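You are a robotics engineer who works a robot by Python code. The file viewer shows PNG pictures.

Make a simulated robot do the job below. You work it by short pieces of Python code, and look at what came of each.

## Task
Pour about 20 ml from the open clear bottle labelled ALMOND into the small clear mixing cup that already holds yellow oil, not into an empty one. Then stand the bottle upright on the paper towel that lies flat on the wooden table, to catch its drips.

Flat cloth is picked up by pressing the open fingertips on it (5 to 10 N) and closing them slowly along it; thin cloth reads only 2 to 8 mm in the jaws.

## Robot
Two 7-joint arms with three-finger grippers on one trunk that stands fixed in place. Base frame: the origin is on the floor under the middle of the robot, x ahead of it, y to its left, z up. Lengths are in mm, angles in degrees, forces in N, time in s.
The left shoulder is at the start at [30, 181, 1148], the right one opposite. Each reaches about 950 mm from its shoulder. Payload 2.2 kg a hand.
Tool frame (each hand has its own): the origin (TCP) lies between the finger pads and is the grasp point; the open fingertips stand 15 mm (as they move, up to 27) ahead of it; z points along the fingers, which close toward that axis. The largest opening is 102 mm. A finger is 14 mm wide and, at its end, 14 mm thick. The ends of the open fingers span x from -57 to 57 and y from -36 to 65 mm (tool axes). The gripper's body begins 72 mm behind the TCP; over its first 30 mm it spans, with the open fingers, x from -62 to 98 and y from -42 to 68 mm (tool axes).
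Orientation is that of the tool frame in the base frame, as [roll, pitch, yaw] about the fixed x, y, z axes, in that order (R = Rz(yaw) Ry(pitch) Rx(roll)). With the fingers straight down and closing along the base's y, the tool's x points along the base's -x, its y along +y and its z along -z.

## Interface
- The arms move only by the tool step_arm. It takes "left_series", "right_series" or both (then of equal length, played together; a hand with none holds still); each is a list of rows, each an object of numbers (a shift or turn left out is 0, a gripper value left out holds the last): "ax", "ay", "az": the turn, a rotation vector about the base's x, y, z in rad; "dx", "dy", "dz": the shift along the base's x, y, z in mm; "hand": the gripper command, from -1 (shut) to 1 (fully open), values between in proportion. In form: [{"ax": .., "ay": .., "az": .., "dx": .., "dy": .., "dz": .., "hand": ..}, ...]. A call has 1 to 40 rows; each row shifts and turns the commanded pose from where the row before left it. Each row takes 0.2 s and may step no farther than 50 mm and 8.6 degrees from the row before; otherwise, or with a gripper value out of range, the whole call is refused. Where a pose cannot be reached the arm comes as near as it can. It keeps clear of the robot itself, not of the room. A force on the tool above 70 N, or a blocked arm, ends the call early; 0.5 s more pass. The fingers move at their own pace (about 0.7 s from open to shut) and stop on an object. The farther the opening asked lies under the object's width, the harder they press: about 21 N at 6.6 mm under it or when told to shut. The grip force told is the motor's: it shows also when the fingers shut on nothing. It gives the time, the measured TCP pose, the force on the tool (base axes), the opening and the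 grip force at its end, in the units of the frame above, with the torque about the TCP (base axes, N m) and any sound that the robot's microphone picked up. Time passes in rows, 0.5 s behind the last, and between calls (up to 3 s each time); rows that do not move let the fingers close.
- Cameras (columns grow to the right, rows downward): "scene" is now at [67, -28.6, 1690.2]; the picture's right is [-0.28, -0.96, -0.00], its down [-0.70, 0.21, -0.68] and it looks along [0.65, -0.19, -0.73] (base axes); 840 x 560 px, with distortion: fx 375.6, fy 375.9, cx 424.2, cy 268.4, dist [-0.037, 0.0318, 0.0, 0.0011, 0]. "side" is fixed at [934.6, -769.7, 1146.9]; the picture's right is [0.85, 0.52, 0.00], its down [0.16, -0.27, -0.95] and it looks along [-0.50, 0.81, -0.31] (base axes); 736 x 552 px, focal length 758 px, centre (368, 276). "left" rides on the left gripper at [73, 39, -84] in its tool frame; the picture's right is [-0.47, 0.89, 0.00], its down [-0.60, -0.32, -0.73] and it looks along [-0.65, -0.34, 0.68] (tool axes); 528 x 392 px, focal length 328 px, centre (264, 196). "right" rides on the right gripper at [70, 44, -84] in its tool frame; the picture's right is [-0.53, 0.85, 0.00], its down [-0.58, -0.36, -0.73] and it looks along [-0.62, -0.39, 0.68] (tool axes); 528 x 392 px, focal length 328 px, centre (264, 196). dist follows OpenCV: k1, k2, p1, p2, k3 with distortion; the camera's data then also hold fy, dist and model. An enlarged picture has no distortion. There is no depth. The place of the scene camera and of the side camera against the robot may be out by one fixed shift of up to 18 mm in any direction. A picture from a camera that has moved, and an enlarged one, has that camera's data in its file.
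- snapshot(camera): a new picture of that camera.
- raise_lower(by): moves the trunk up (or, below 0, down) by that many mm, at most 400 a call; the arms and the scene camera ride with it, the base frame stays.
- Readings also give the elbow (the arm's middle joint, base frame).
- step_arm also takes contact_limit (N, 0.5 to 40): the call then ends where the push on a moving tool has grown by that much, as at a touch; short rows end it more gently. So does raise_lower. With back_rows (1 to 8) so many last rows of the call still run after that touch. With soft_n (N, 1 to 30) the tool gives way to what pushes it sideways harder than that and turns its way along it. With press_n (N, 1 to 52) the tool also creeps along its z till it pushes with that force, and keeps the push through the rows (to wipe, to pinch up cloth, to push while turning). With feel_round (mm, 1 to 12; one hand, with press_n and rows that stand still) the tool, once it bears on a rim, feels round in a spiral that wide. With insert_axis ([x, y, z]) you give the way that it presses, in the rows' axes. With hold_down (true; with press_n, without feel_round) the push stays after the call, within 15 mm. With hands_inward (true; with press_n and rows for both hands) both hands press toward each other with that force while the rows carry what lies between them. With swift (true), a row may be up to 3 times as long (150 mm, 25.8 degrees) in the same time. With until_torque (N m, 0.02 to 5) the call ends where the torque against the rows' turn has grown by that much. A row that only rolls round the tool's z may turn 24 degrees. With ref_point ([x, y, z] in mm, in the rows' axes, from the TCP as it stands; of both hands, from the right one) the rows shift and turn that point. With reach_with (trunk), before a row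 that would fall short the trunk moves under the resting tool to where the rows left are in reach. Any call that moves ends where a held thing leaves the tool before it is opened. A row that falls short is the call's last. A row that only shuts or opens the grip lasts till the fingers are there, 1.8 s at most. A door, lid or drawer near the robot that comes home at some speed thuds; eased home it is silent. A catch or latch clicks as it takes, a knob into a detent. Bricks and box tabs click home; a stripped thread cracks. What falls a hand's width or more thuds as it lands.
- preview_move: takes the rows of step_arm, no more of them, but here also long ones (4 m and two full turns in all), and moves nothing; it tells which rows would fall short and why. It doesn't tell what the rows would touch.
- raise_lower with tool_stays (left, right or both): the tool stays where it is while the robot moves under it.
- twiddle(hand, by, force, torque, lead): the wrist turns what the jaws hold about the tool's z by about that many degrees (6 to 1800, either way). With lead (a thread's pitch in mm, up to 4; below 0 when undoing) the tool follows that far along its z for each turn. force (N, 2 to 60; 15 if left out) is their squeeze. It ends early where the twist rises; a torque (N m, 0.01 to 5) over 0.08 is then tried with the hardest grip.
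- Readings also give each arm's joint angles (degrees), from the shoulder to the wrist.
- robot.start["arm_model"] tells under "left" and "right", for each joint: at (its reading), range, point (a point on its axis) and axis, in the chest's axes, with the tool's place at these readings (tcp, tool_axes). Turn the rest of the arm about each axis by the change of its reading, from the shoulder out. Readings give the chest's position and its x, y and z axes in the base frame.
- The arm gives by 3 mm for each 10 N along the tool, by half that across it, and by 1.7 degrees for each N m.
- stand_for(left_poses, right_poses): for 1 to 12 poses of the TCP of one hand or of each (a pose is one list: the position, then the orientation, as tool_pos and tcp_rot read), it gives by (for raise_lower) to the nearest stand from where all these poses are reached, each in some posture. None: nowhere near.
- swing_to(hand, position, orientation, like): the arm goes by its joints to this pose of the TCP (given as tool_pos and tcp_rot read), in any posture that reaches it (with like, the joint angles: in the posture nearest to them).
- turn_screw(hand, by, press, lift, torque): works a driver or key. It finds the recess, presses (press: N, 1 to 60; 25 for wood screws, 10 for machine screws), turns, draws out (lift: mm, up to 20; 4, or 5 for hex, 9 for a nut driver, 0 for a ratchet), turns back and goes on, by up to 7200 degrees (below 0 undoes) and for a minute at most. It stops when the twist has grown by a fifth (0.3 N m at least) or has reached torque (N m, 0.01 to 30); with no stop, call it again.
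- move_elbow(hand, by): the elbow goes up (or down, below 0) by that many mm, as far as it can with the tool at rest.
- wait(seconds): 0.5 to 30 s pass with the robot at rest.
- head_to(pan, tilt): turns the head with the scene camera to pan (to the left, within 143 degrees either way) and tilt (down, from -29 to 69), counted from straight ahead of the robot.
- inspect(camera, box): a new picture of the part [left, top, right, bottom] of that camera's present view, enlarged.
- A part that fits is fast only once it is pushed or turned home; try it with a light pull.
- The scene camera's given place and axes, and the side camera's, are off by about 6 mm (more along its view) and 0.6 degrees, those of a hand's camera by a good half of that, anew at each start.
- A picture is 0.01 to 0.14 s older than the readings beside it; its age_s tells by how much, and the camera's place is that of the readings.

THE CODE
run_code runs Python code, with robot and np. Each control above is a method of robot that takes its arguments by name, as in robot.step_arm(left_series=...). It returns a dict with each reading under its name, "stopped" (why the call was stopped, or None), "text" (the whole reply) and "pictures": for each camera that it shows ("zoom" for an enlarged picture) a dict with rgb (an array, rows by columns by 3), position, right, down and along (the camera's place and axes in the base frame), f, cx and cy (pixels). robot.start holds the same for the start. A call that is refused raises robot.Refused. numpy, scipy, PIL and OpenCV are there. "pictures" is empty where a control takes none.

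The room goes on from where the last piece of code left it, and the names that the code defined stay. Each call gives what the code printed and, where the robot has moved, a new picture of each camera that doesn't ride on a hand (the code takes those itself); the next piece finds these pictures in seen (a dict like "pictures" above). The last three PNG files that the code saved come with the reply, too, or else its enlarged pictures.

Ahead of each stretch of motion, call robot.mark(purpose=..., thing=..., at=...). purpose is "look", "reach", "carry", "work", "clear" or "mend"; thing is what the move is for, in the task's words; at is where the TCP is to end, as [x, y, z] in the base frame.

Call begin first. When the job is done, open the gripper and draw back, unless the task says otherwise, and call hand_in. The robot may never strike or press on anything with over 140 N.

Request:
begin()

```text
The code runs in /workdir/runs/start0.
time_s: 0.0
left_tool_pos: [546.7, 15.7, 1098.1]
left_tcp_rot: [179.9, -0.1, -179.9]
left_force: [0.3, 0.5, 0.1]
left_moment: [0.02, 0.01, 0.01]
left_width: 100.0
left_grasp_force: 0.0
left_joint angles: [-22.9, 32.7, 6.9, 84.6, -20.4, 65.2, 33.0]
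left_elbow: [261.2, 185.9, 1442.8]
right_tool_pos: [441.1, -360.2, 1108.3]
right_tcp_rot: [180.0, -0.1, 180.0]
right_force: [0.9, 0.6, -0.1]
right_moment: [-0.01, -0.01, -0.02]
right_width: 99.5
right_grasp_force: 0.0
right_joint angles: [14.0, 2.5, 12.1, 101.4, -22.4, 60.8, -3.5]
right_elbow: [119.8, -325.6, 1476.3]
trunk travel left (down, up): [-232.0, 308.0]
chest position: [4.5, -1.0, 1146.6]
chest axes: [[1.0, -0.0002, -0.0029], [0.0002, 1.0, 0.0011], [0.0029, -0.0011, 1.0]]
head pan, tilt: [-16.2, 47.0]
at 0 s; pictures: scene, side
```

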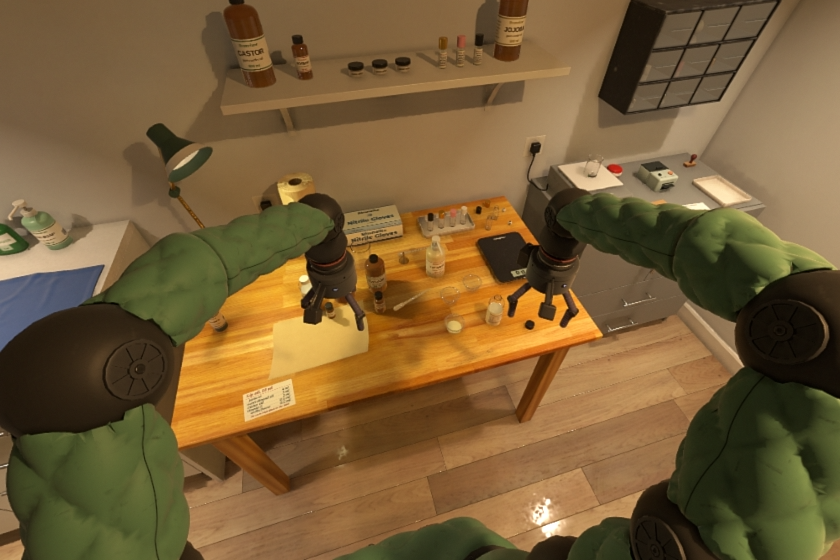

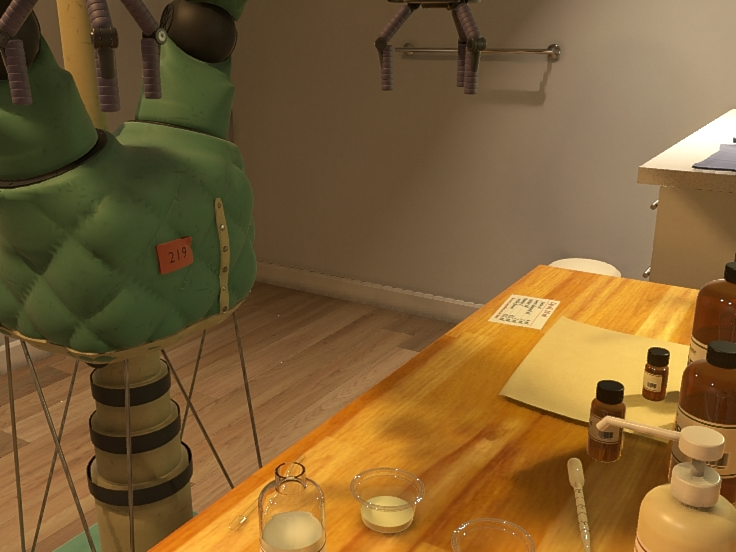

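```python
print(robot.start.keys())
for k,v in robot.start['pictures'].items():
    print(k,{a:b for a,b in v.items() if a!='rgb'})
print(robot.start['arm_model'])
r=robot.inspect(camera='scene',box=[420,250,560,350])
z1=r['pictures']['zoom']; print({a:b for a,b in z1.items() if a!='rgb'}, z1['rgb'].shape)
r=robot.inspect(camera='side',box=[220,412,440,552])
z2=r['pictures']['zoom']; print({a:b for a,b in z2.items() if a!='rgb'}, z2['rgb'].shape)
r=robot.inspect(camera='scene',box=[230,220,470,430])
z3=r['pictures']['zoom']; print({a:b for a,b in z3.items() if a!='rgb'}, z3['rgb'].shape)
```

```text
dict_keys(['stopped', 'text', 'time_s', 'left_tool_pos', 'left_tcp_rot', 'left_force', 'left_moment', 'left_width', 'left_grasp_force', 'left_joint angles', 'left_elbow', 'right_tool_pos', 'right_tcp_rot', 'right_force', 'right_moment', 'right_width', 'right_grasp_force', 'right_joint angles', 'right_elbow', 'trunk travel left (down, up)', 'chest position', 'chest axes', 'head pan, tilt', 'pictures', 'arm_model'])
scene {'position': array([  67. ,  -28.6, 1690.2]), 'right': array([-2.795e-01, -9.601e-01, -2.000e-04]), 'down': array([-0.7042,  0.2052, -0.6797]), 'along': array([ 0.6527, -0.1898, -0.7335]), 'f': 375.6, 'cx': 424.2, 'cy': 268.4, 'fy': 375.9, 'dist': array([-0.037 ,  0.0318,  0.    ,  0.0011,  0.    ]), 'model': 'radial', 'age_s': 0.092}
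right {'position': array([ 370.2, -315.7, 1192.8]), 'right': array([0.534 , 0.8455, 0.003 ]), 'down': array([ 0.577 , -0.3669,  0.7297]), 'along': array([ 0.618 , -0.3879, -0.6837]), 'f': 327.6, 'cx': 264.0, 'cy': 196.0, 'age_s': 0.102}
left {'position': array([ 473.2,   54.7, 1183.2]), 'right': array([0.4642, 0.8858, 0.0009]), 'down': array([ 0.6047, -0.3176,  0.7305]), 'along': array([ 0.6472, -0.3386, -0.683 ]), 'f': 327.6, 'cx': 264.0, 'cy': 196.0, 'age_s': 0.082}
side {'position': array([ 934.6, -769.7, 1146.9]), 'right': array([0.8517, 0.524 , 0.    ]), 'down': array([ 0.1648, -0.2678, -0.9493]), 'along': array([-0.4974,  0.8085, -0.3145]), 'f': 758.3, 'cx': 368.0, 'cy': 276.0, 'age_s': 0.087}
{'left': {'at': [-22.86, 32.72, 6.87, 84.65, -20.42, 65.17, 33.02], 'range': [[-129.0, 129.0], [-84.0, 118.0], [-26.0, 95.0], [2.0, 147.0], [-164.0, 164.0], [-115.0, 115.0], [-172.0, 172.0]], 'point': [[27.1, 124.9, -156.1], [26.7, 182.5, 1.2], [119.5, 199.7, 162.9], [256.0, 186.8, 295.8], [360.0, 135.1, 282.3], [539.3, 18.7, 184.6], [539.7, 18.6, 114.6]], 'axis': [[-0.0027, 0.3439, 0.939], [0.3894, 0.8653, -0.3158], [0.3894, 0.8653, -0.3158], [0.3894, 0.8653, -0.3158], [-0.763, 0.495, 0.4157], [0.545, 0.8385, 0.0017], [-0.0048, 0.0011, 1.0]], 'slides': [False, False, False, False, False, False, False], 'tcp': [540.4, 18.5, -43.9], 'tool_axes': [[-1.0, 0.0, -0.0048], [0.0, 1.0, -0.0011], [0.0048, -0.0011, -1.0]]}, 'right': {'at': [13.99, 2.52, 12.12, 101.37, -22.37, 60.78, -3.52], 'range': [[-129.0, 129.0], [-84.0, 118.0], [-26.0, 95.0], [2.0, 147.0], [-164.0, 164.0], [-115.0, 115.0], [-172.0, 172.0]], 'point': [[27.1, -122.7, -155.8], [26.7, -180.0, 1.6], [34.2, -245.8, 176.7], [115.3, -323.6, 331.2], [228.0, -345.0, 308.5], [433.3, -357.8, 194.8], [433.6, -357.8, 124.8]], 'axis':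 [[0.0027, 0.3419, -0.9398], [0.2407, 0.9119, 0.3325], [0.2407, 0.9119, 0.3325], [0.2407, 0.9119, 0.3325], [0.8735, -0.0542, -0.4838], [0.0616, 0.9981, -0.0006], [0.0049, -0.0009, -1.0]], 'slides': [False, False, False, False, False, False, False], 'tcp': [434.4, -358.0, -33.7], 'tool_axes': [[-1.0, 0.0002, -0.0049], [0.0002, 1.0, -0.0009], [0.0049, -0.0009, -1.0]]}}
{'position': array([  67. ,  -28.6, 1690.2]), 'right': array([-2.795e-01, -9.601e-01, -2.000e-04]), 'down': array([-0.7042,  0.2052, -0.6797]), 'along': array([ 0.6527, -0.1898, -0.7335]), 'f': 2111.2, 'cx': 48.4, 'cy': 103.8, 'age_s': 0.092} (564, 840, 3)
{'position': array([ 934.6, -769.7, 1146.9]), 'right': array([0.8517, 0.524 , 0.    ]), 'down': array([ 0.1648, -0.2678, -0.9493]), 'along': array([-0.4974,  0.8085, -0.3145]), 'f': 2536.9, 'cx': 495.1, 'cy': -371.3, 'age_s': 0.087} (552, 736, 3)
{'position': array([  67. ,  -28.6, 1690.2]), 'right': array([-2.795e-01, -9.601e-01, -2.000e-04]), 'down': array([-0.7042,  0.2052, -0.6797]), 'along': array([ 0.6527, -0.1898, -0.7335]), 'f': 998.9, 'cx': 620.3, 'cy': 129.8, 'age_s': 0.092} (564, 840, 3)
at 0 s; pictures: 002_zoom.png, 003_zoom.png, 004_zoom.png
```

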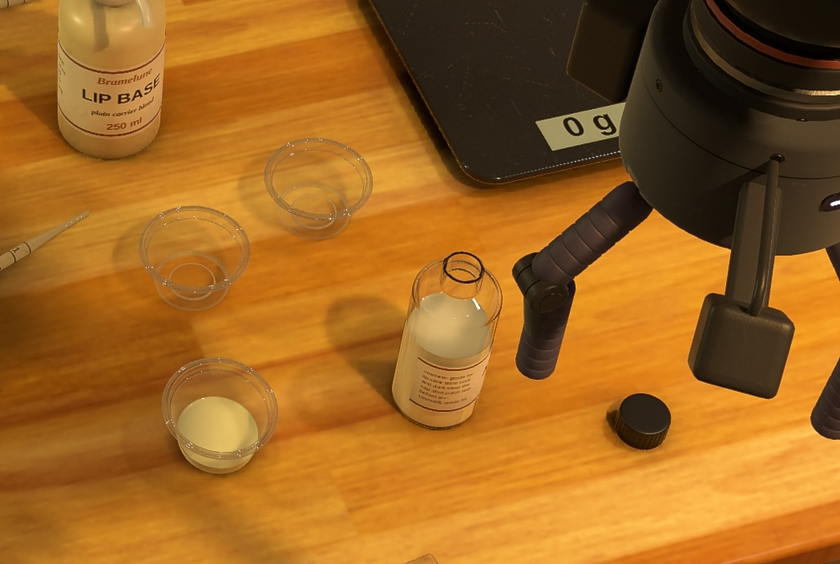

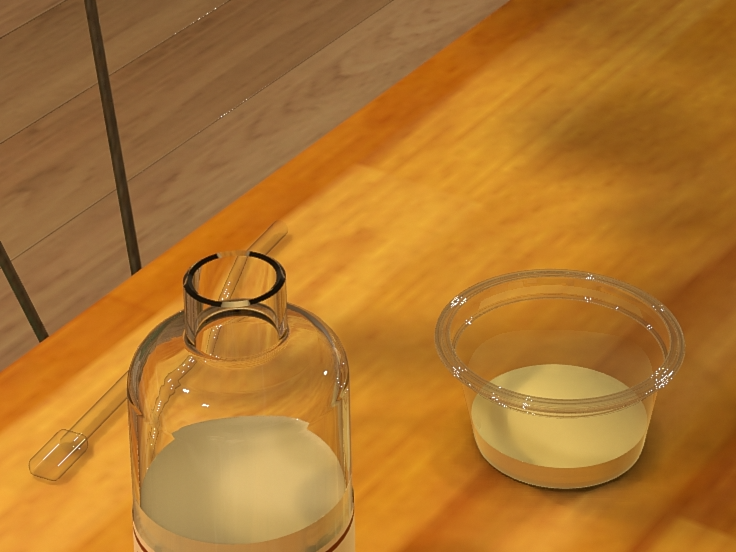

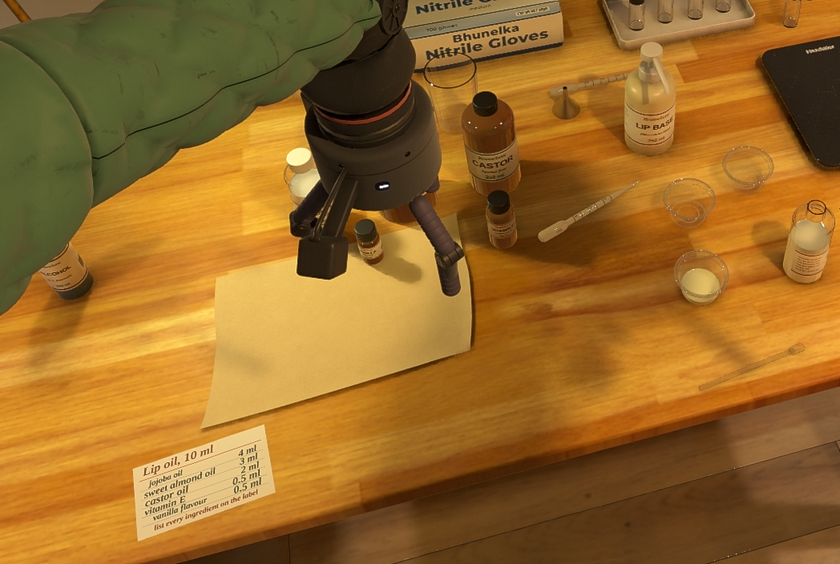

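```python
from PIL import Image
import cv2
def save(p,name,s=1):
    im=Image.fromarray(p['rgb'] if isinstance(p,dict) else p)
    if s!=1: im=im.resize((int(im.width*s),int(im.height*s)),Image.LANCZOS)
    im.save(name)
r0=robot.snapshot(camera='right')['pictures']['right']
l0=robot.snapshot(camera='left')['pictures']['left']
save(r0,'r0.png',2);save(l0,'l0.png',2)
r=robot.inspect(camera='scene',box=[470,288,520,332])
z4=r['pictures']['zoom'];save(z4,'z4.png')
```

```text
at 0 s; pictures: r0.png, l0.png, z4.png
```

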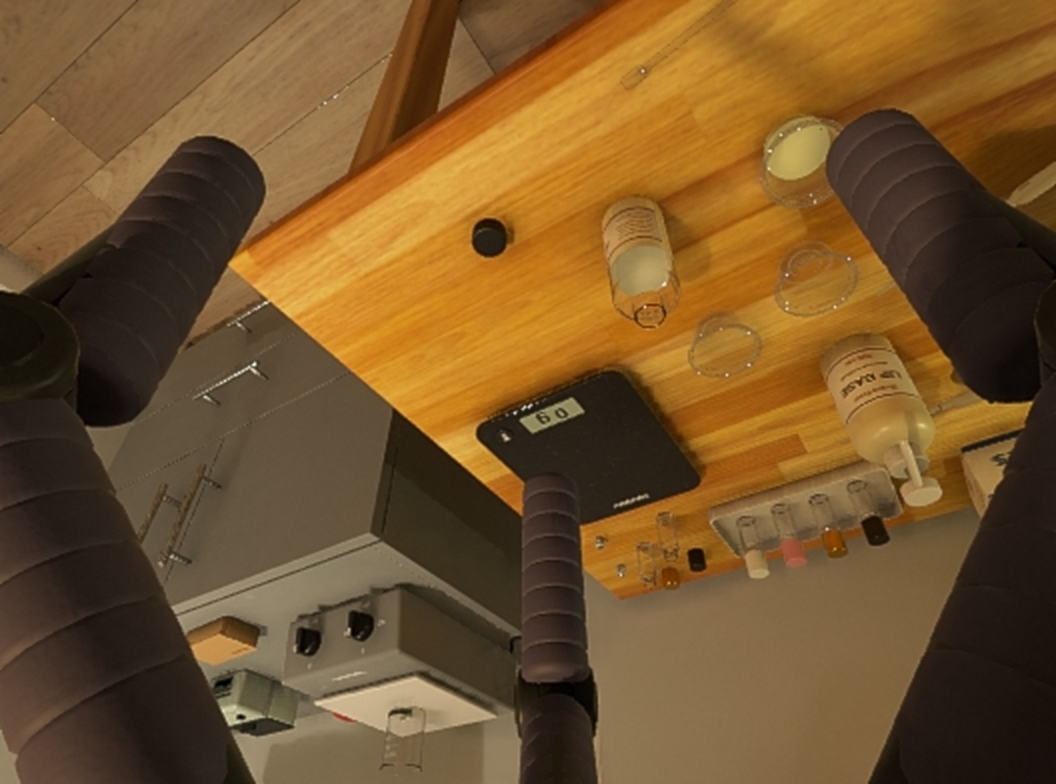

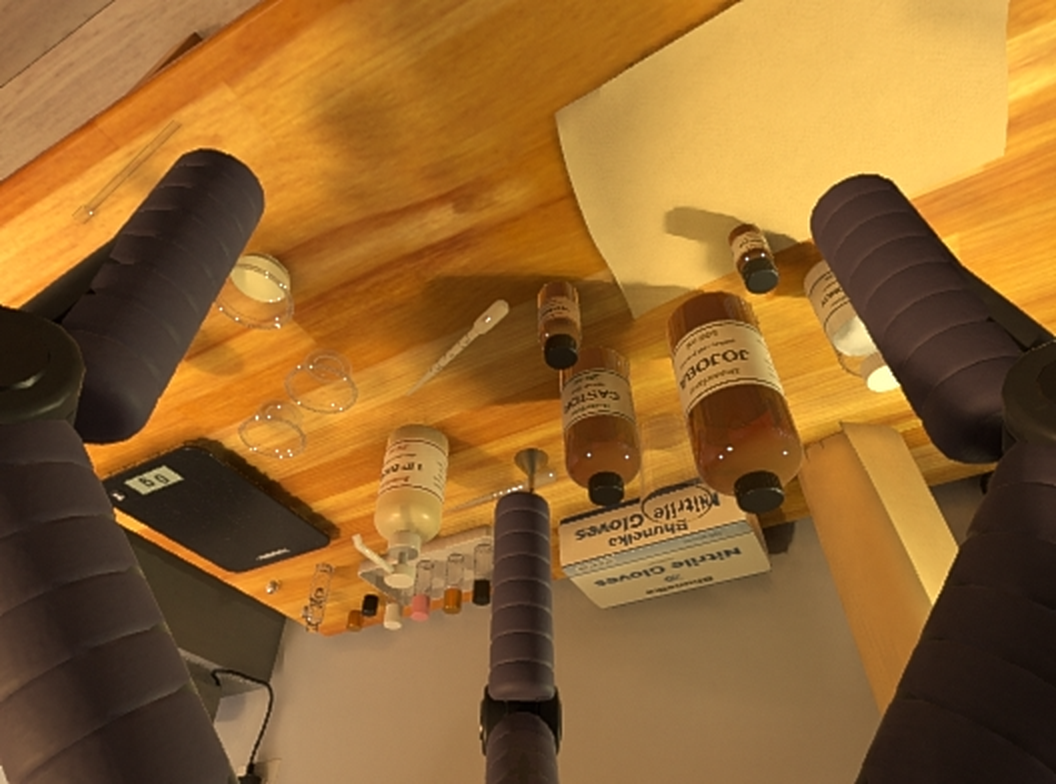

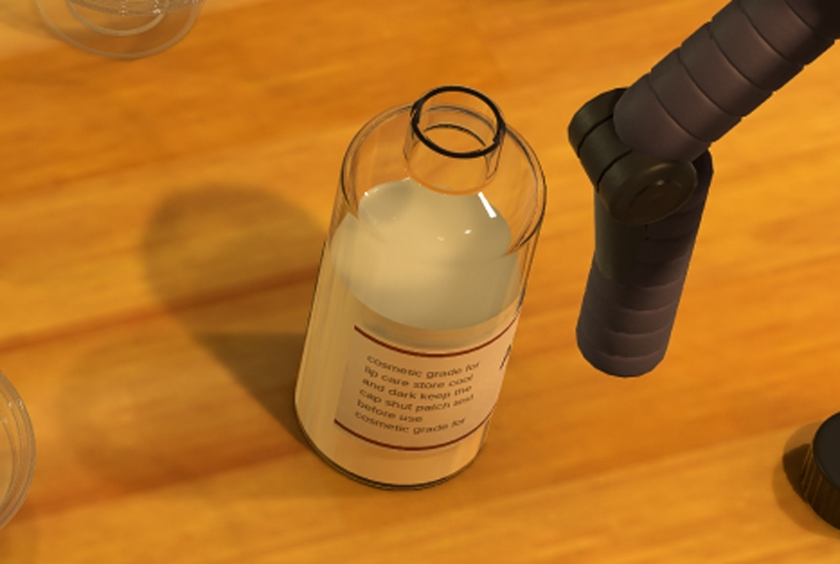

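```python
zr=robot.inspect(camera='right',box=[270,90,370,170])['pictures']['zoom']
zr2=robot.inspect(camera='right',box=[360,45,450,115])['pictures']['zoom']
zl=robot.inspect(camera='left',box=[385,120,475,200])['pictures']['zoom']
for z in (zr,zr2,zl): print({a:b for a,b in z.items() if a!='rgb'}, z['rgb'].shape)
save(zr,'a.png',2);save(zr2,'b.png',2);save(zl,'c.png',2)
```

```text
{'position': array([ 370.2, -315.7, 1192.8]), 'right': array([0.534 , 0.8455, 0.003 ]), 'down': array([ 0.577 , -0.3669,  0.7297]), 'along': array([ 0.618 , -0.3879, -0.6837]), 'f': 1605.1, 'cx': -10.4, 'cy': 519.4, 'age_s': 0.102} (392, 528, 3)
{'position': array([ 370.2, -315.7, 1192.8]), 'right': array([0.534 , 0.8455, 0.003 ]), 'down': array([ 0.577 , -0.3669,  0.7297]), 'along': array([ 0.618 , -0.3879, -0.6837]), 'f': 1834.4, 'cx': -525.6, 'cy': 845.6, 'age_s': 0.102} (392, 528, 3)
{'position': array([ 473.2,   54.7, 1183.2]), 'right': array([0.4642, 0.8858, 0.0009]), 'down': array([ 0.6047, -0.3176,  0.7305]), 'along': array([ 0.6472, -0.3386, -0.683 ]), 'f': 1605.1, 'cx': -549.4, 'cy': 372.4, 'age_s': 0.082} (392, 528, 3)
at 0 s; pictures: a.png, b.png, c.png
```

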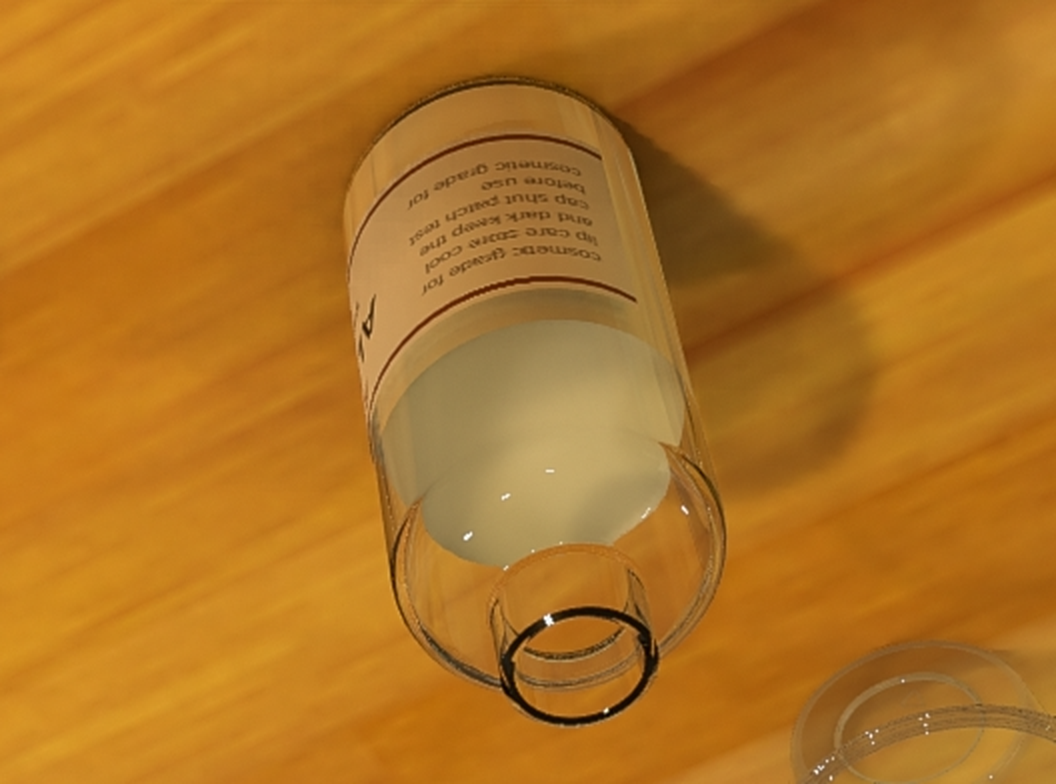

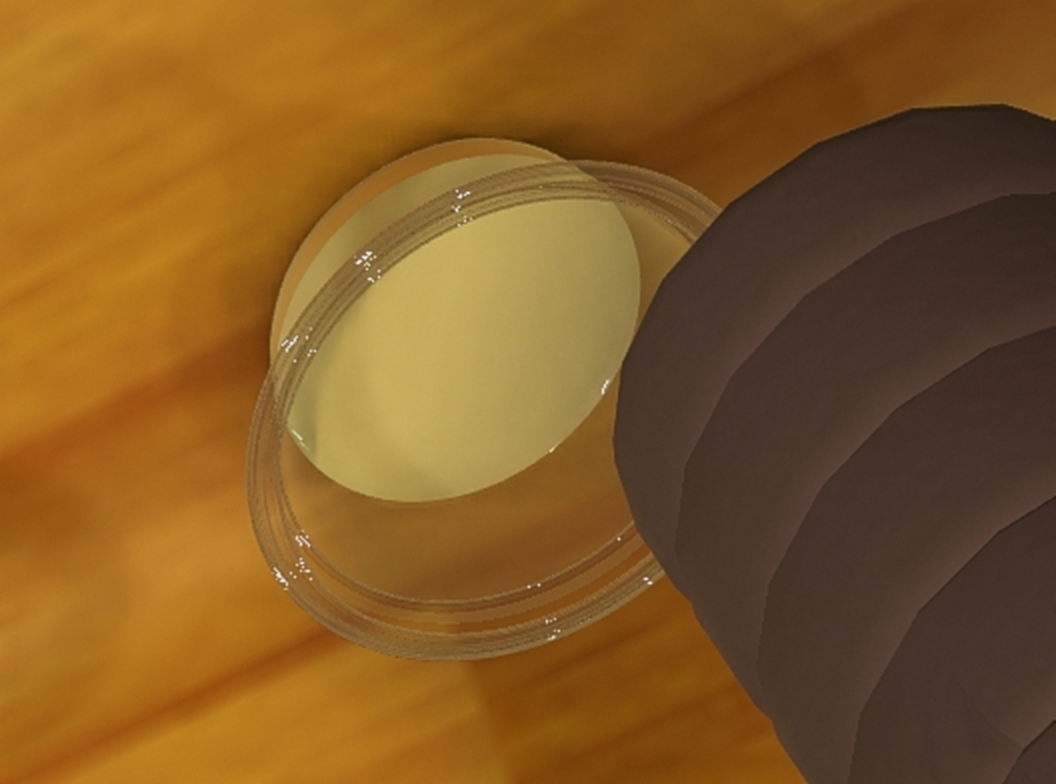

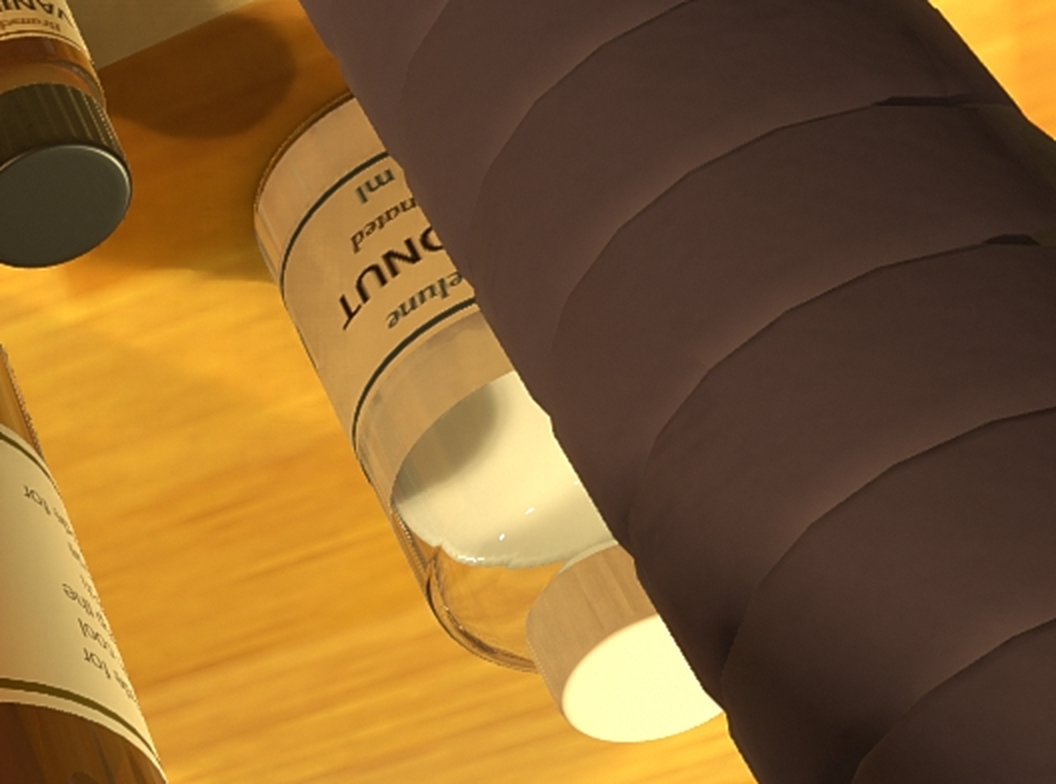

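```python
from scipy.spatial.transform import Rotation as Rot
from scipy.optimize import least_squares
def ray(p,u,v):
    x=(u-p['cx'])/p['f']; y=(v-p['cy'])/p.get('fy',p['f'])
    if p.get('dist') is not None:
        K=np.array([[p['f'],0,p['cx']],[0,p['fy'],p['cy']],[0,0,1]])
        x,y=cv2.undistortPoints(np.array([[[u,v]]],float),K,np.array(p['dist']))[0,0]
    d=x*np.array(p['right'])+y*np.array(p['down'])+np.array(p['along'])
    return np.array(p['position'],float),d/np.linalg.norm(d)
def proj(p,X):
    X=np.atleast_2d(X)-p['position']
    c=np.stack([X@p['right'],X@p['down'],X@p['along']],1)
    x=c[:,0]/c[:,2];y=c[:,1]/c[:,2]
    if p.get('dist') is not None:
        k1,k2,p1,p2,k3=p['dist'];r2=x*x+y*y;f=1+k1*r2+k2*r2**2+k3*r2**3
        x,y=x*f+2*p1*x*y+p2*(r2+2*x*x),y*f+p1*(r2+2*y*y)+2*p2*x*y
    return np.stack([x*p['f']+p['cx'],y*p.get('fy',p['f'])+p['cy']],1)
def tri(*obs):
    A=np.zeros((3,3));b=np.zeros(3);rs=[ray(*o) for o in obs]
    for o,d in rs:
        M=np.eye(3)-np.outer(d,d);A+=M;b+=M@o
    X=np.linalg.solve(A,b)
    return X.round(1),[round(float(np.linalg.norm(np.cross(X-o,d))),1) for o,d in rs]
def onz(p,u,v,z):
    o,d=ray(p,u,v);return (o+d*(z-o[2])/d[2]).round(1)
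print('mouth',tri((z4,457.5,122),(z2,235,279),(zr,579/2,666/2)))
print(tri((z4,457.5,122),(z2,235,279)),tri((z2,235,279),(zr,579/2,666/2)))
print('cup rim',tri((z1,220,408),(z2,560,342)))
print('oil',tri((z1,217,432),(z2,559,416),(zr2,458/2,328/2)))
side0=robot.start['pictures']['side'];sc0=robot.start['pictures']['scene']
print('towel corner',tri((z3,470.5,350),(side0,499,393),(l0,555/2,112/2)))
print('towel corner2',tri((z3,201.5,429),(side0,561,316)))
zs=[]
for cam,box in (('side',[360,0,500,105]),('side',[0,10,180,120]),('side',[470,270,736,470])):
    zs.append(robot.inspect(camera=cam,box=box)['pictures']['zoom'])
```

```text
mouth (array([ 649.1, -406.6,  855.2]), [8.9, 2.8, 10.7])
(array([ 647.7, -412.3,  853.8]), [3.5, 3.5]) (array([ 651.7, -402.5,  854.2]), [6.3, 6.3])
cup rim (array([ 654.9, -290.1,  770.6]), [3.7, 3.7])
oil (array([ 654.6, -282.4,  749.9]), [9.8, 3.9, 11.9])
towel corner (array([650.5, -23.3, 743.2]), [7.4, 2.5, 5.4])
towel corner2 (array([633.7, 249.6, 744.5]), [2.5, 2.5])
at 0 s; pictures: 011_zoom.png, 012_zoom.png, 013_zoom.png
```

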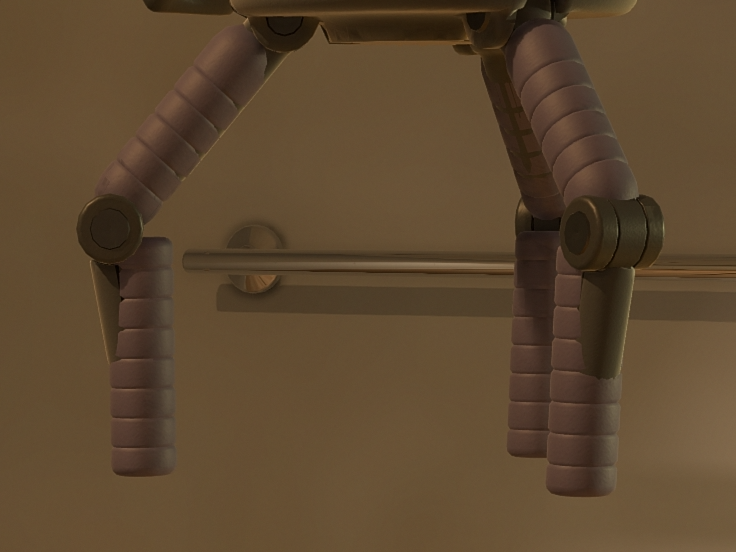

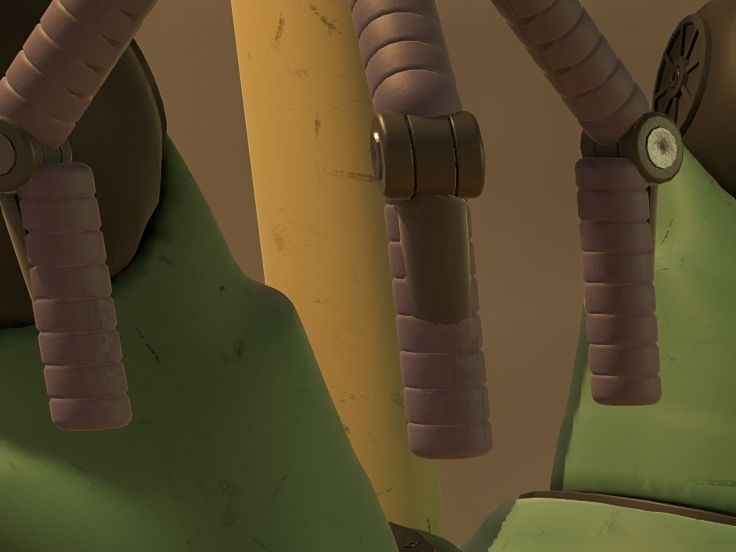

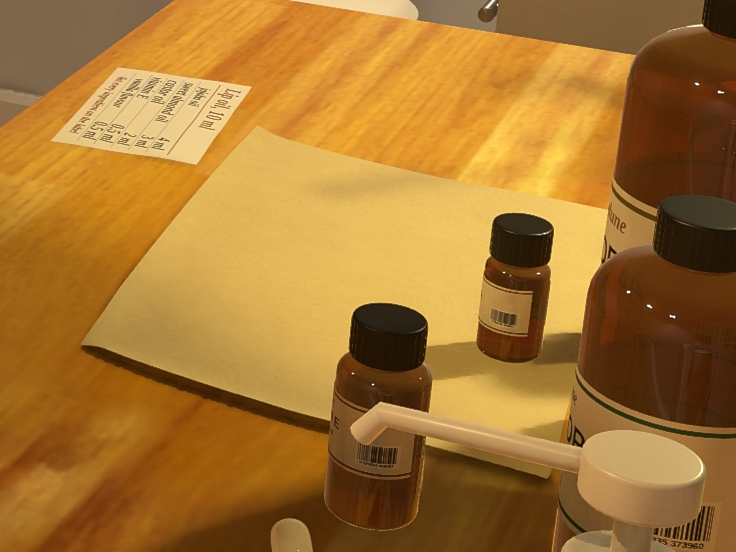

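```python
s1=robot.inspect(camera='scene',box=[490,250,610,345])['pictures']['zoom']
s2=robot.inspect(camera='scene',box=[285,250,405,345])['pictures']['zoom']
r1=robot.inspect(camera='right',box=[220,100,370,270])['pictures']['zoom']
save(s1,'a.png');save(s2,'b.png');save(r1,'c.png',2)
```

```text
at 0 s; pictures: a.png, b.png, c.png
```

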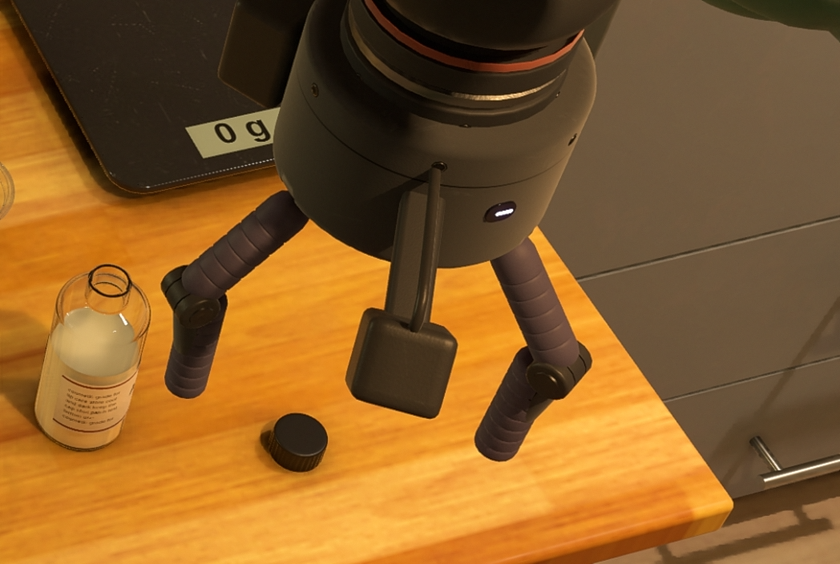

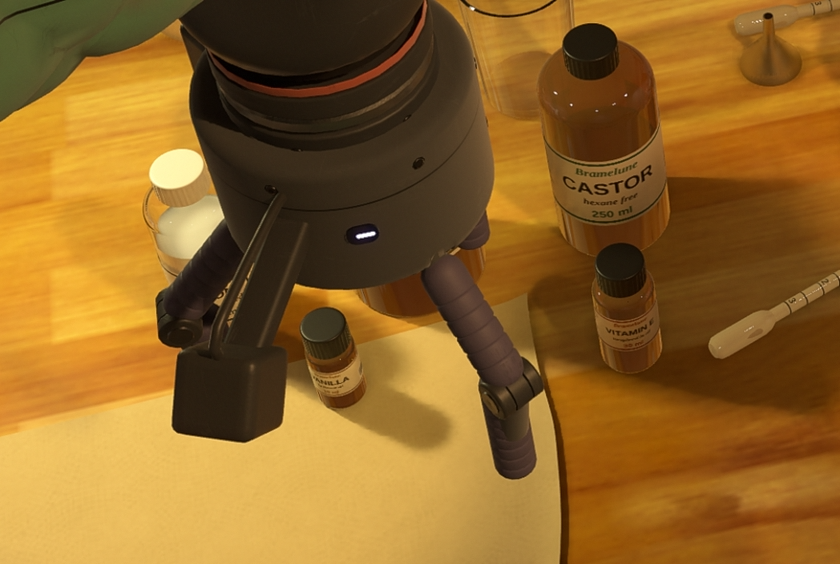

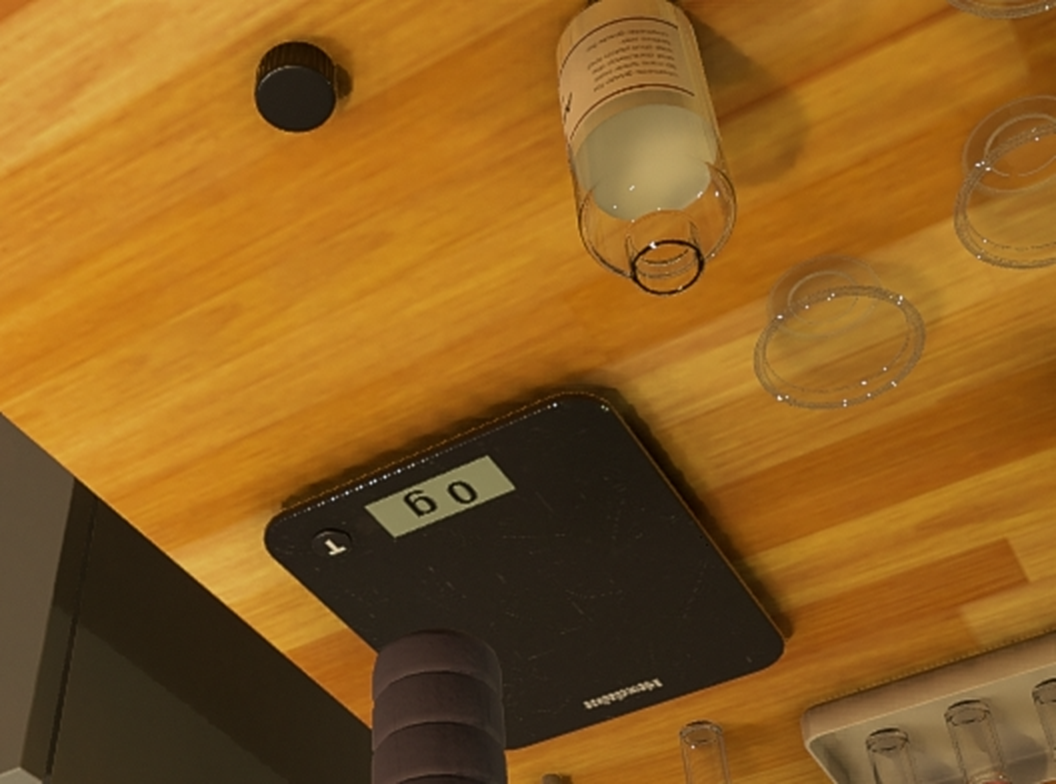

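```python
l1=robot.inspect(camera='left',box=[190,100,410,265])['pictures']['zoom']
l2=robot.inspect(camera='left',box=[40,115,230,300])['pictures']['zoom']
r2=robot.inspect(camera='right',box=[330,110,490,260])['pictures']['zoom']
save(l1,'a.png',2);save(l2,'b.png',2);save(r2,'c.png',2)
```

```text
at 0 s; pictures: a.png, b.png, c.png
```

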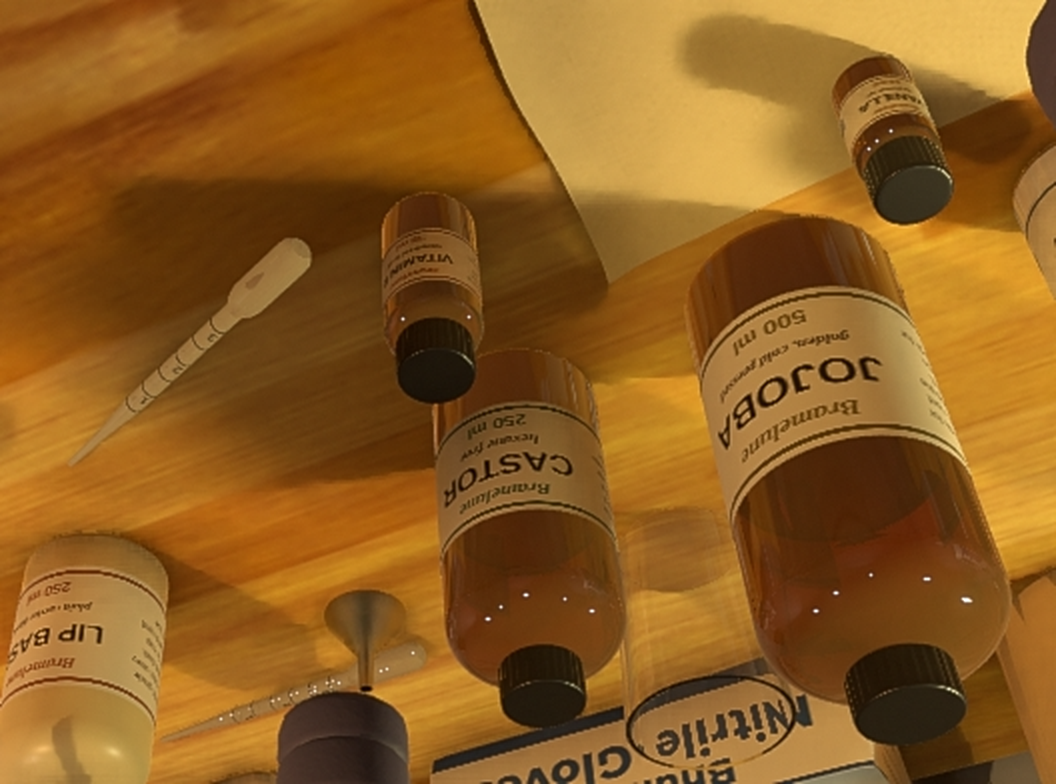

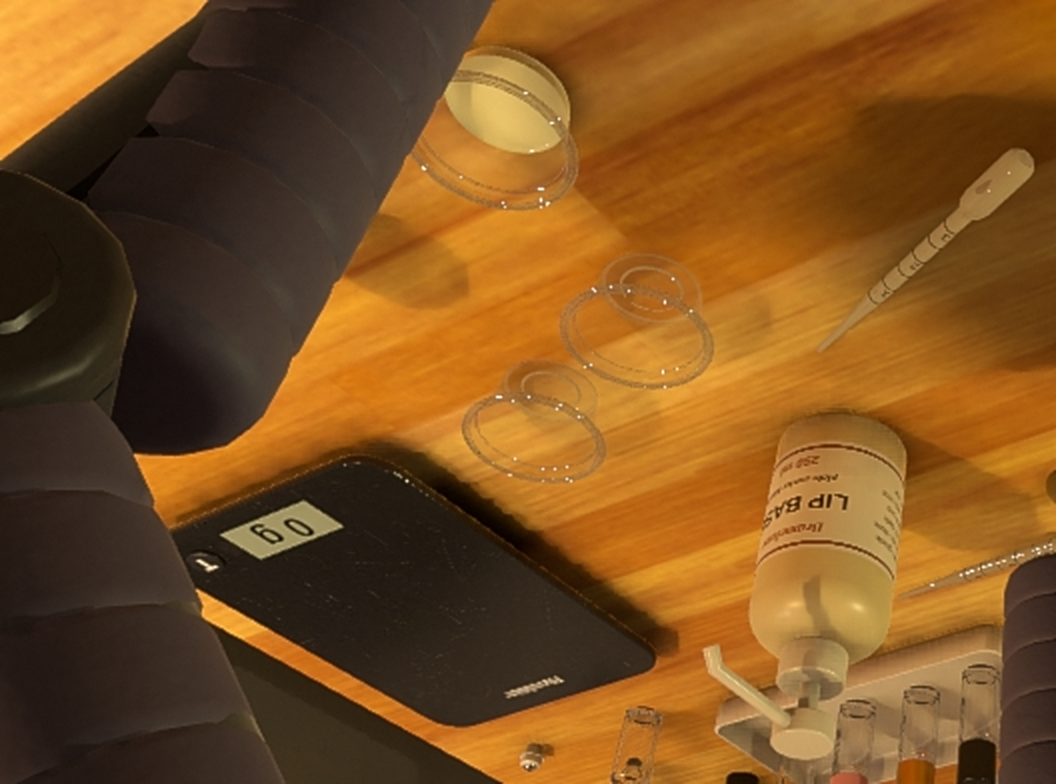

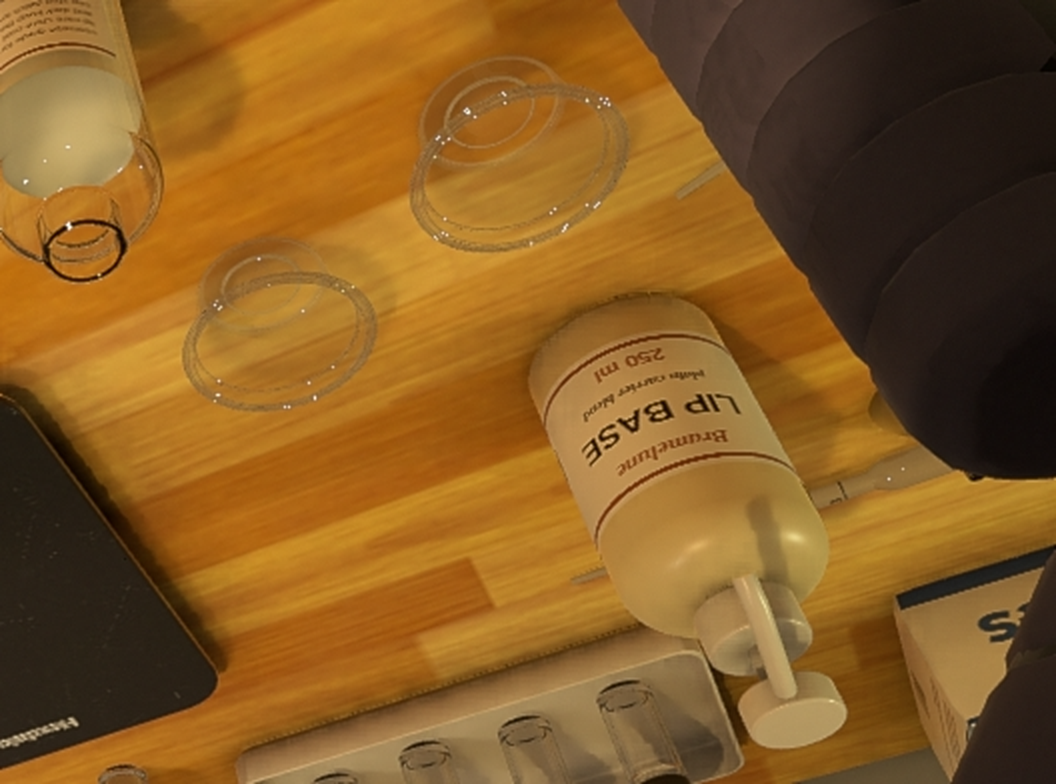

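```python
S=robot.start
def pose(r,h='right'):
    return np.array(r[h+'_tool_pos'],float),Rot.from_euler('xyz',r[h+'_tcp_rot'],degrees=True).as_matrix()
def tip(r,h,ang,z=15):
    p,R=pose(r,h);rad=57
    return p+R@np.array([rad*np.cos(np.radians(ang)),rad*np.sin(np.radians(ang)),z])
H=lambda p,u,v:(p,u/2,v/2)
F={
'mouth':[('scene',z4,457.5,122),('side',z2,235,279),('right',*H(zr,579,666))],
'oil':[('scene',z1,217,428.5),('side',z2,559,416),('right',*H(zr2,458,328)),('left',*H(l2,507,103))],
'cuprim':[('scene',z1,220,408),('side',z2,560,342)],
'cup2':[('scene',z1,194,251),('right',*H(r2,520,167)),('left',*H(l2,636,336))],
'cup3':[('scene',z1,318.5,180.5),('right',*H(r2,280,341)),('left',*H(l2,533.5,437))],
'cap':[('scene',s1,301,435),('right',*H(r1,295.5,98.5))],
'd1':[('scene',s1,185,127),('right',*H(r1,515,488)),('left',*H(l2,344,526))],
'd2':[('scene',s1,203,158.5),('right',*H(r1,489,456)),('left',*H(l2,305,500))],
'd3':[('right',*H(r1,364,505)),('left',*H(l2,219,532))],
'pip':[('scene',z1,89,212),('right',*H(r2,678,195)),('left',*H(l2,819,350))],
'vitE':[('scene',s2,621,262),('side',zs[2],390,320),('left',*H(l1,436,376))],
'van':[('scene',s2,323.5,327),('side',zs[2],523,224),('left',*H(l1,913,194))],
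'castor':[('scene',s2,589.5,42),('side',zs[2],704,208),('left',*H(l1,543,703))],
'funnel':[('scene',s2,768.5,16),('left',*H(l1,366,688))],
'tw1':[('scene',z3,470.5,350),('side',zs[2],81,345),('left',l0,277.5,56)],
'tw2':[('scene',z3,201.5,429),('side',zs[2],258,126)],
'tw3':[('scene',s2,527,293),('side',zs[2],548,478),('left',*H(l1,609,284))],
'pump':[('scene',z3,651.5,50),('side',zs[2],643,458),('left',*H(l2,802,740)),('right',*H(r2,796,721))],
'c1':[('scene',z3,264.5,424.5),('side',zs[2],197,164)],
'c2':[('scene',z3,275,492.5),('side',zs[2],51,141)],
'c3':[('scene',z3,137.5,540.5),('side',zs[2],117,67.5)],
'c4':[('scene',z3,133,467.5),('side',zs[2],252,86)],
}
Kn=[('side',zs[0],143,472,tip(S,'left',330)),('side',zs[0],581,492,tip(S,'left',210)),
('side',zs[1],91,425,tip(S,'right',330)),('side',zs[1],450,453,tip(S,'right',210)),('side',zs[1],627,401,tip(S,'right',90)),
('scene',s1,185,384,tip(S,'right',90)),('scene',s1,495,447,tip(S,'right',330)),('scene',s2,516,465,tip(S,'left',330))]
cams=['scene','side','right','left']
def corr(p,x):
    q=dict(p);R=Rot.from_rotvec(np.radians(x[3:])).as_matrix()
    q['position']=np.array(p['position'])+x[:3]
    for k in('right','down','along'):q[k]=R@np.array(p[k])
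    return q
names=list(F)
X0=np.array([tri(*[o[1:] for o in F[n]])[0] for n in names])
def res(x):
    C={c:x[6*i:6*i+6] for i,c in enumerate(cams)};sh=x[24:27];X=x[27:].reshape(-1,3);out=[]
    def e(c,p,u,v,P,s):
        o,d=ray(corr(p,C[c]),u,v);return np.cross(P-o,d)/s
    for n,P in zip(names,X):
        for c,p,u,v in F[n]: out+=list(e(c,p,u,v,P,0.6))
    for c,p,u,v,P in Kn: out+=list(e(c,p,u,v,P,1.2))
    for c in cams:
        if c in('scene','side'): out+=list((C[c][:3]-sh)/5)+list(C[c][3:]/0.45)
        else: out+=list(C[c][:3]/2.5)+list(C[c][3:]/0.3)
    out+=list(sh/10)
    zc=[X[names.index(n)][2] for n in('c1','c2','c3','c4')];out+=list((zc-np.mean(zc))/0.5)
    return np.array(out)
sol=least_squares(res,np.r_[np.zeros(27),X0.ravel()])
np.set_printoptions(suppress=True,precision=2,linewidth=150)
C={c:sol.x[6*i:6*i+6] for i,c in enumerate(cams)}
print(C,sol.x[24:27],np.sqrt(np.mean(sol.fun**2)),np.abs(sol.fun).max())
P=dict(zip(names,sol.x[27:].reshape(-1,3)))
cov=np.linalg.inv(sol.jac.T@sol.jac);sd=np.sqrt(np.diag(cov))[27:].reshape(-1,3)
for n,s in zip(names,sd):print(n,P[n],s)
for c,p,u,v,Q in Kn:
    o,d=ray(corr(p,C[c]),u,v);print(c,o+d*((Q-o)@d)-Q)
```

```text
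{'scene': array([-0.43, 10.62,  6.97, -0.12, -0.18,  0.36]), 'side': array([-3.89, 14.09,  3.04,  0.07,  0.1 ,  0.11]), 'right': array([ 1.99, -3.47, -2.14, -0.32, -0.02, -0.2 ]), 'left': array([ 0.11, -0.57, -3.74,  0.13,  0.13, -0.07])} [-1.92 10.98  4.45] 0.42310297548415515 2.4540629805864
mouth [ 649.81 -401.97  863.2 ] [1.41 1.15 1.25]
oil [ 655.42 -279.54  758.89] [1.39 1.22 1.34]
cuprim [ 655.48 -279.67  780.28] [1.38 1.21 1.32]
cup2 [ 757.54 -299.57  783.08] [1.74 1.38 1.82]
cup3 [ 787.6  -384.65  782.82] [1.96 1.52 1.98]
cap [ 599.57 -499.89  765.7 ] [ 6.93  5.94 12.09]
d1 [ 805.   -530.25  771.42] [2.43 2.03 2.42]
d2 [ 780.67 -529.43  771.79] [2.34 1.99 2.38]
d3 [ 779.64 -589.81  771.48] [2.62 2.5  2.67]
pip [ 823.09 -258.43  754.88] [1.96 1.51 2.  ]
vitE [784.54 -81.14 825.93] [1.36 1.42 1.4 ]
van [798.89  69.14 808.3 ] [1.46 1.69 1.54]
castor [876.24 -88.93 891.52] [1.45 1.49 1.5 ]
funnel [ 970.05 -201.74  791.4 ] [3.35 1.97 2.96]
tw1 [648.07 -16.67 751.31] [1.34 1.44 1.41]
tw2 [632.33 260.56 752.99] [1.63 2.16 1.76]
tw3 [834.85 -33.65 755.82] [1.55 1.63 1.64]
pump [ 888.45 -290.5   907.1 ] [1.61 1.39 1.54]
c1 [621.22 199.65 750.44] [1.56 1.97 1.67]
c2 [545.73 192.44 750.19] [1.52 1.89 1.68]
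c3 [533.01 318.02 750.28] [1.7  2.3  1.77]
c4 [608.9  325.56 750.62] [1.73 2.37 1.76]
side [-0.54 -0.29  0.29]
side [0.58 0.31 0.55]
side [-0.17 -0.24  0.1 ]
side [-0.02  0.04  0.4 ]
side [0.65 0.75 0.38]
scene [ 0.25  0.6  -0.13]
scene [-1.13 -0.57 -0.25]
scene [-0.08  0.18 -0.05]
at 0 s; pictures: none, as the robot has not moved
```

```python
def zoom(cam,box):
    return corr(robot.inspect(camera=cam,box=box)['pictures']['zoom'],C[cam])
b1=zoom('side',[230,458,354,551])
CUPBOX=[326,452,450,545]
c0=zoom('side',CUPBOX)
cs0=zoom('scene',[430,308,480,341])
save(b1,'a.png',2);save(c0,'b.png',2);save(cs0,'c.png')
```

```text
at 0 s; pictures: a.png, b.png, c.png
```

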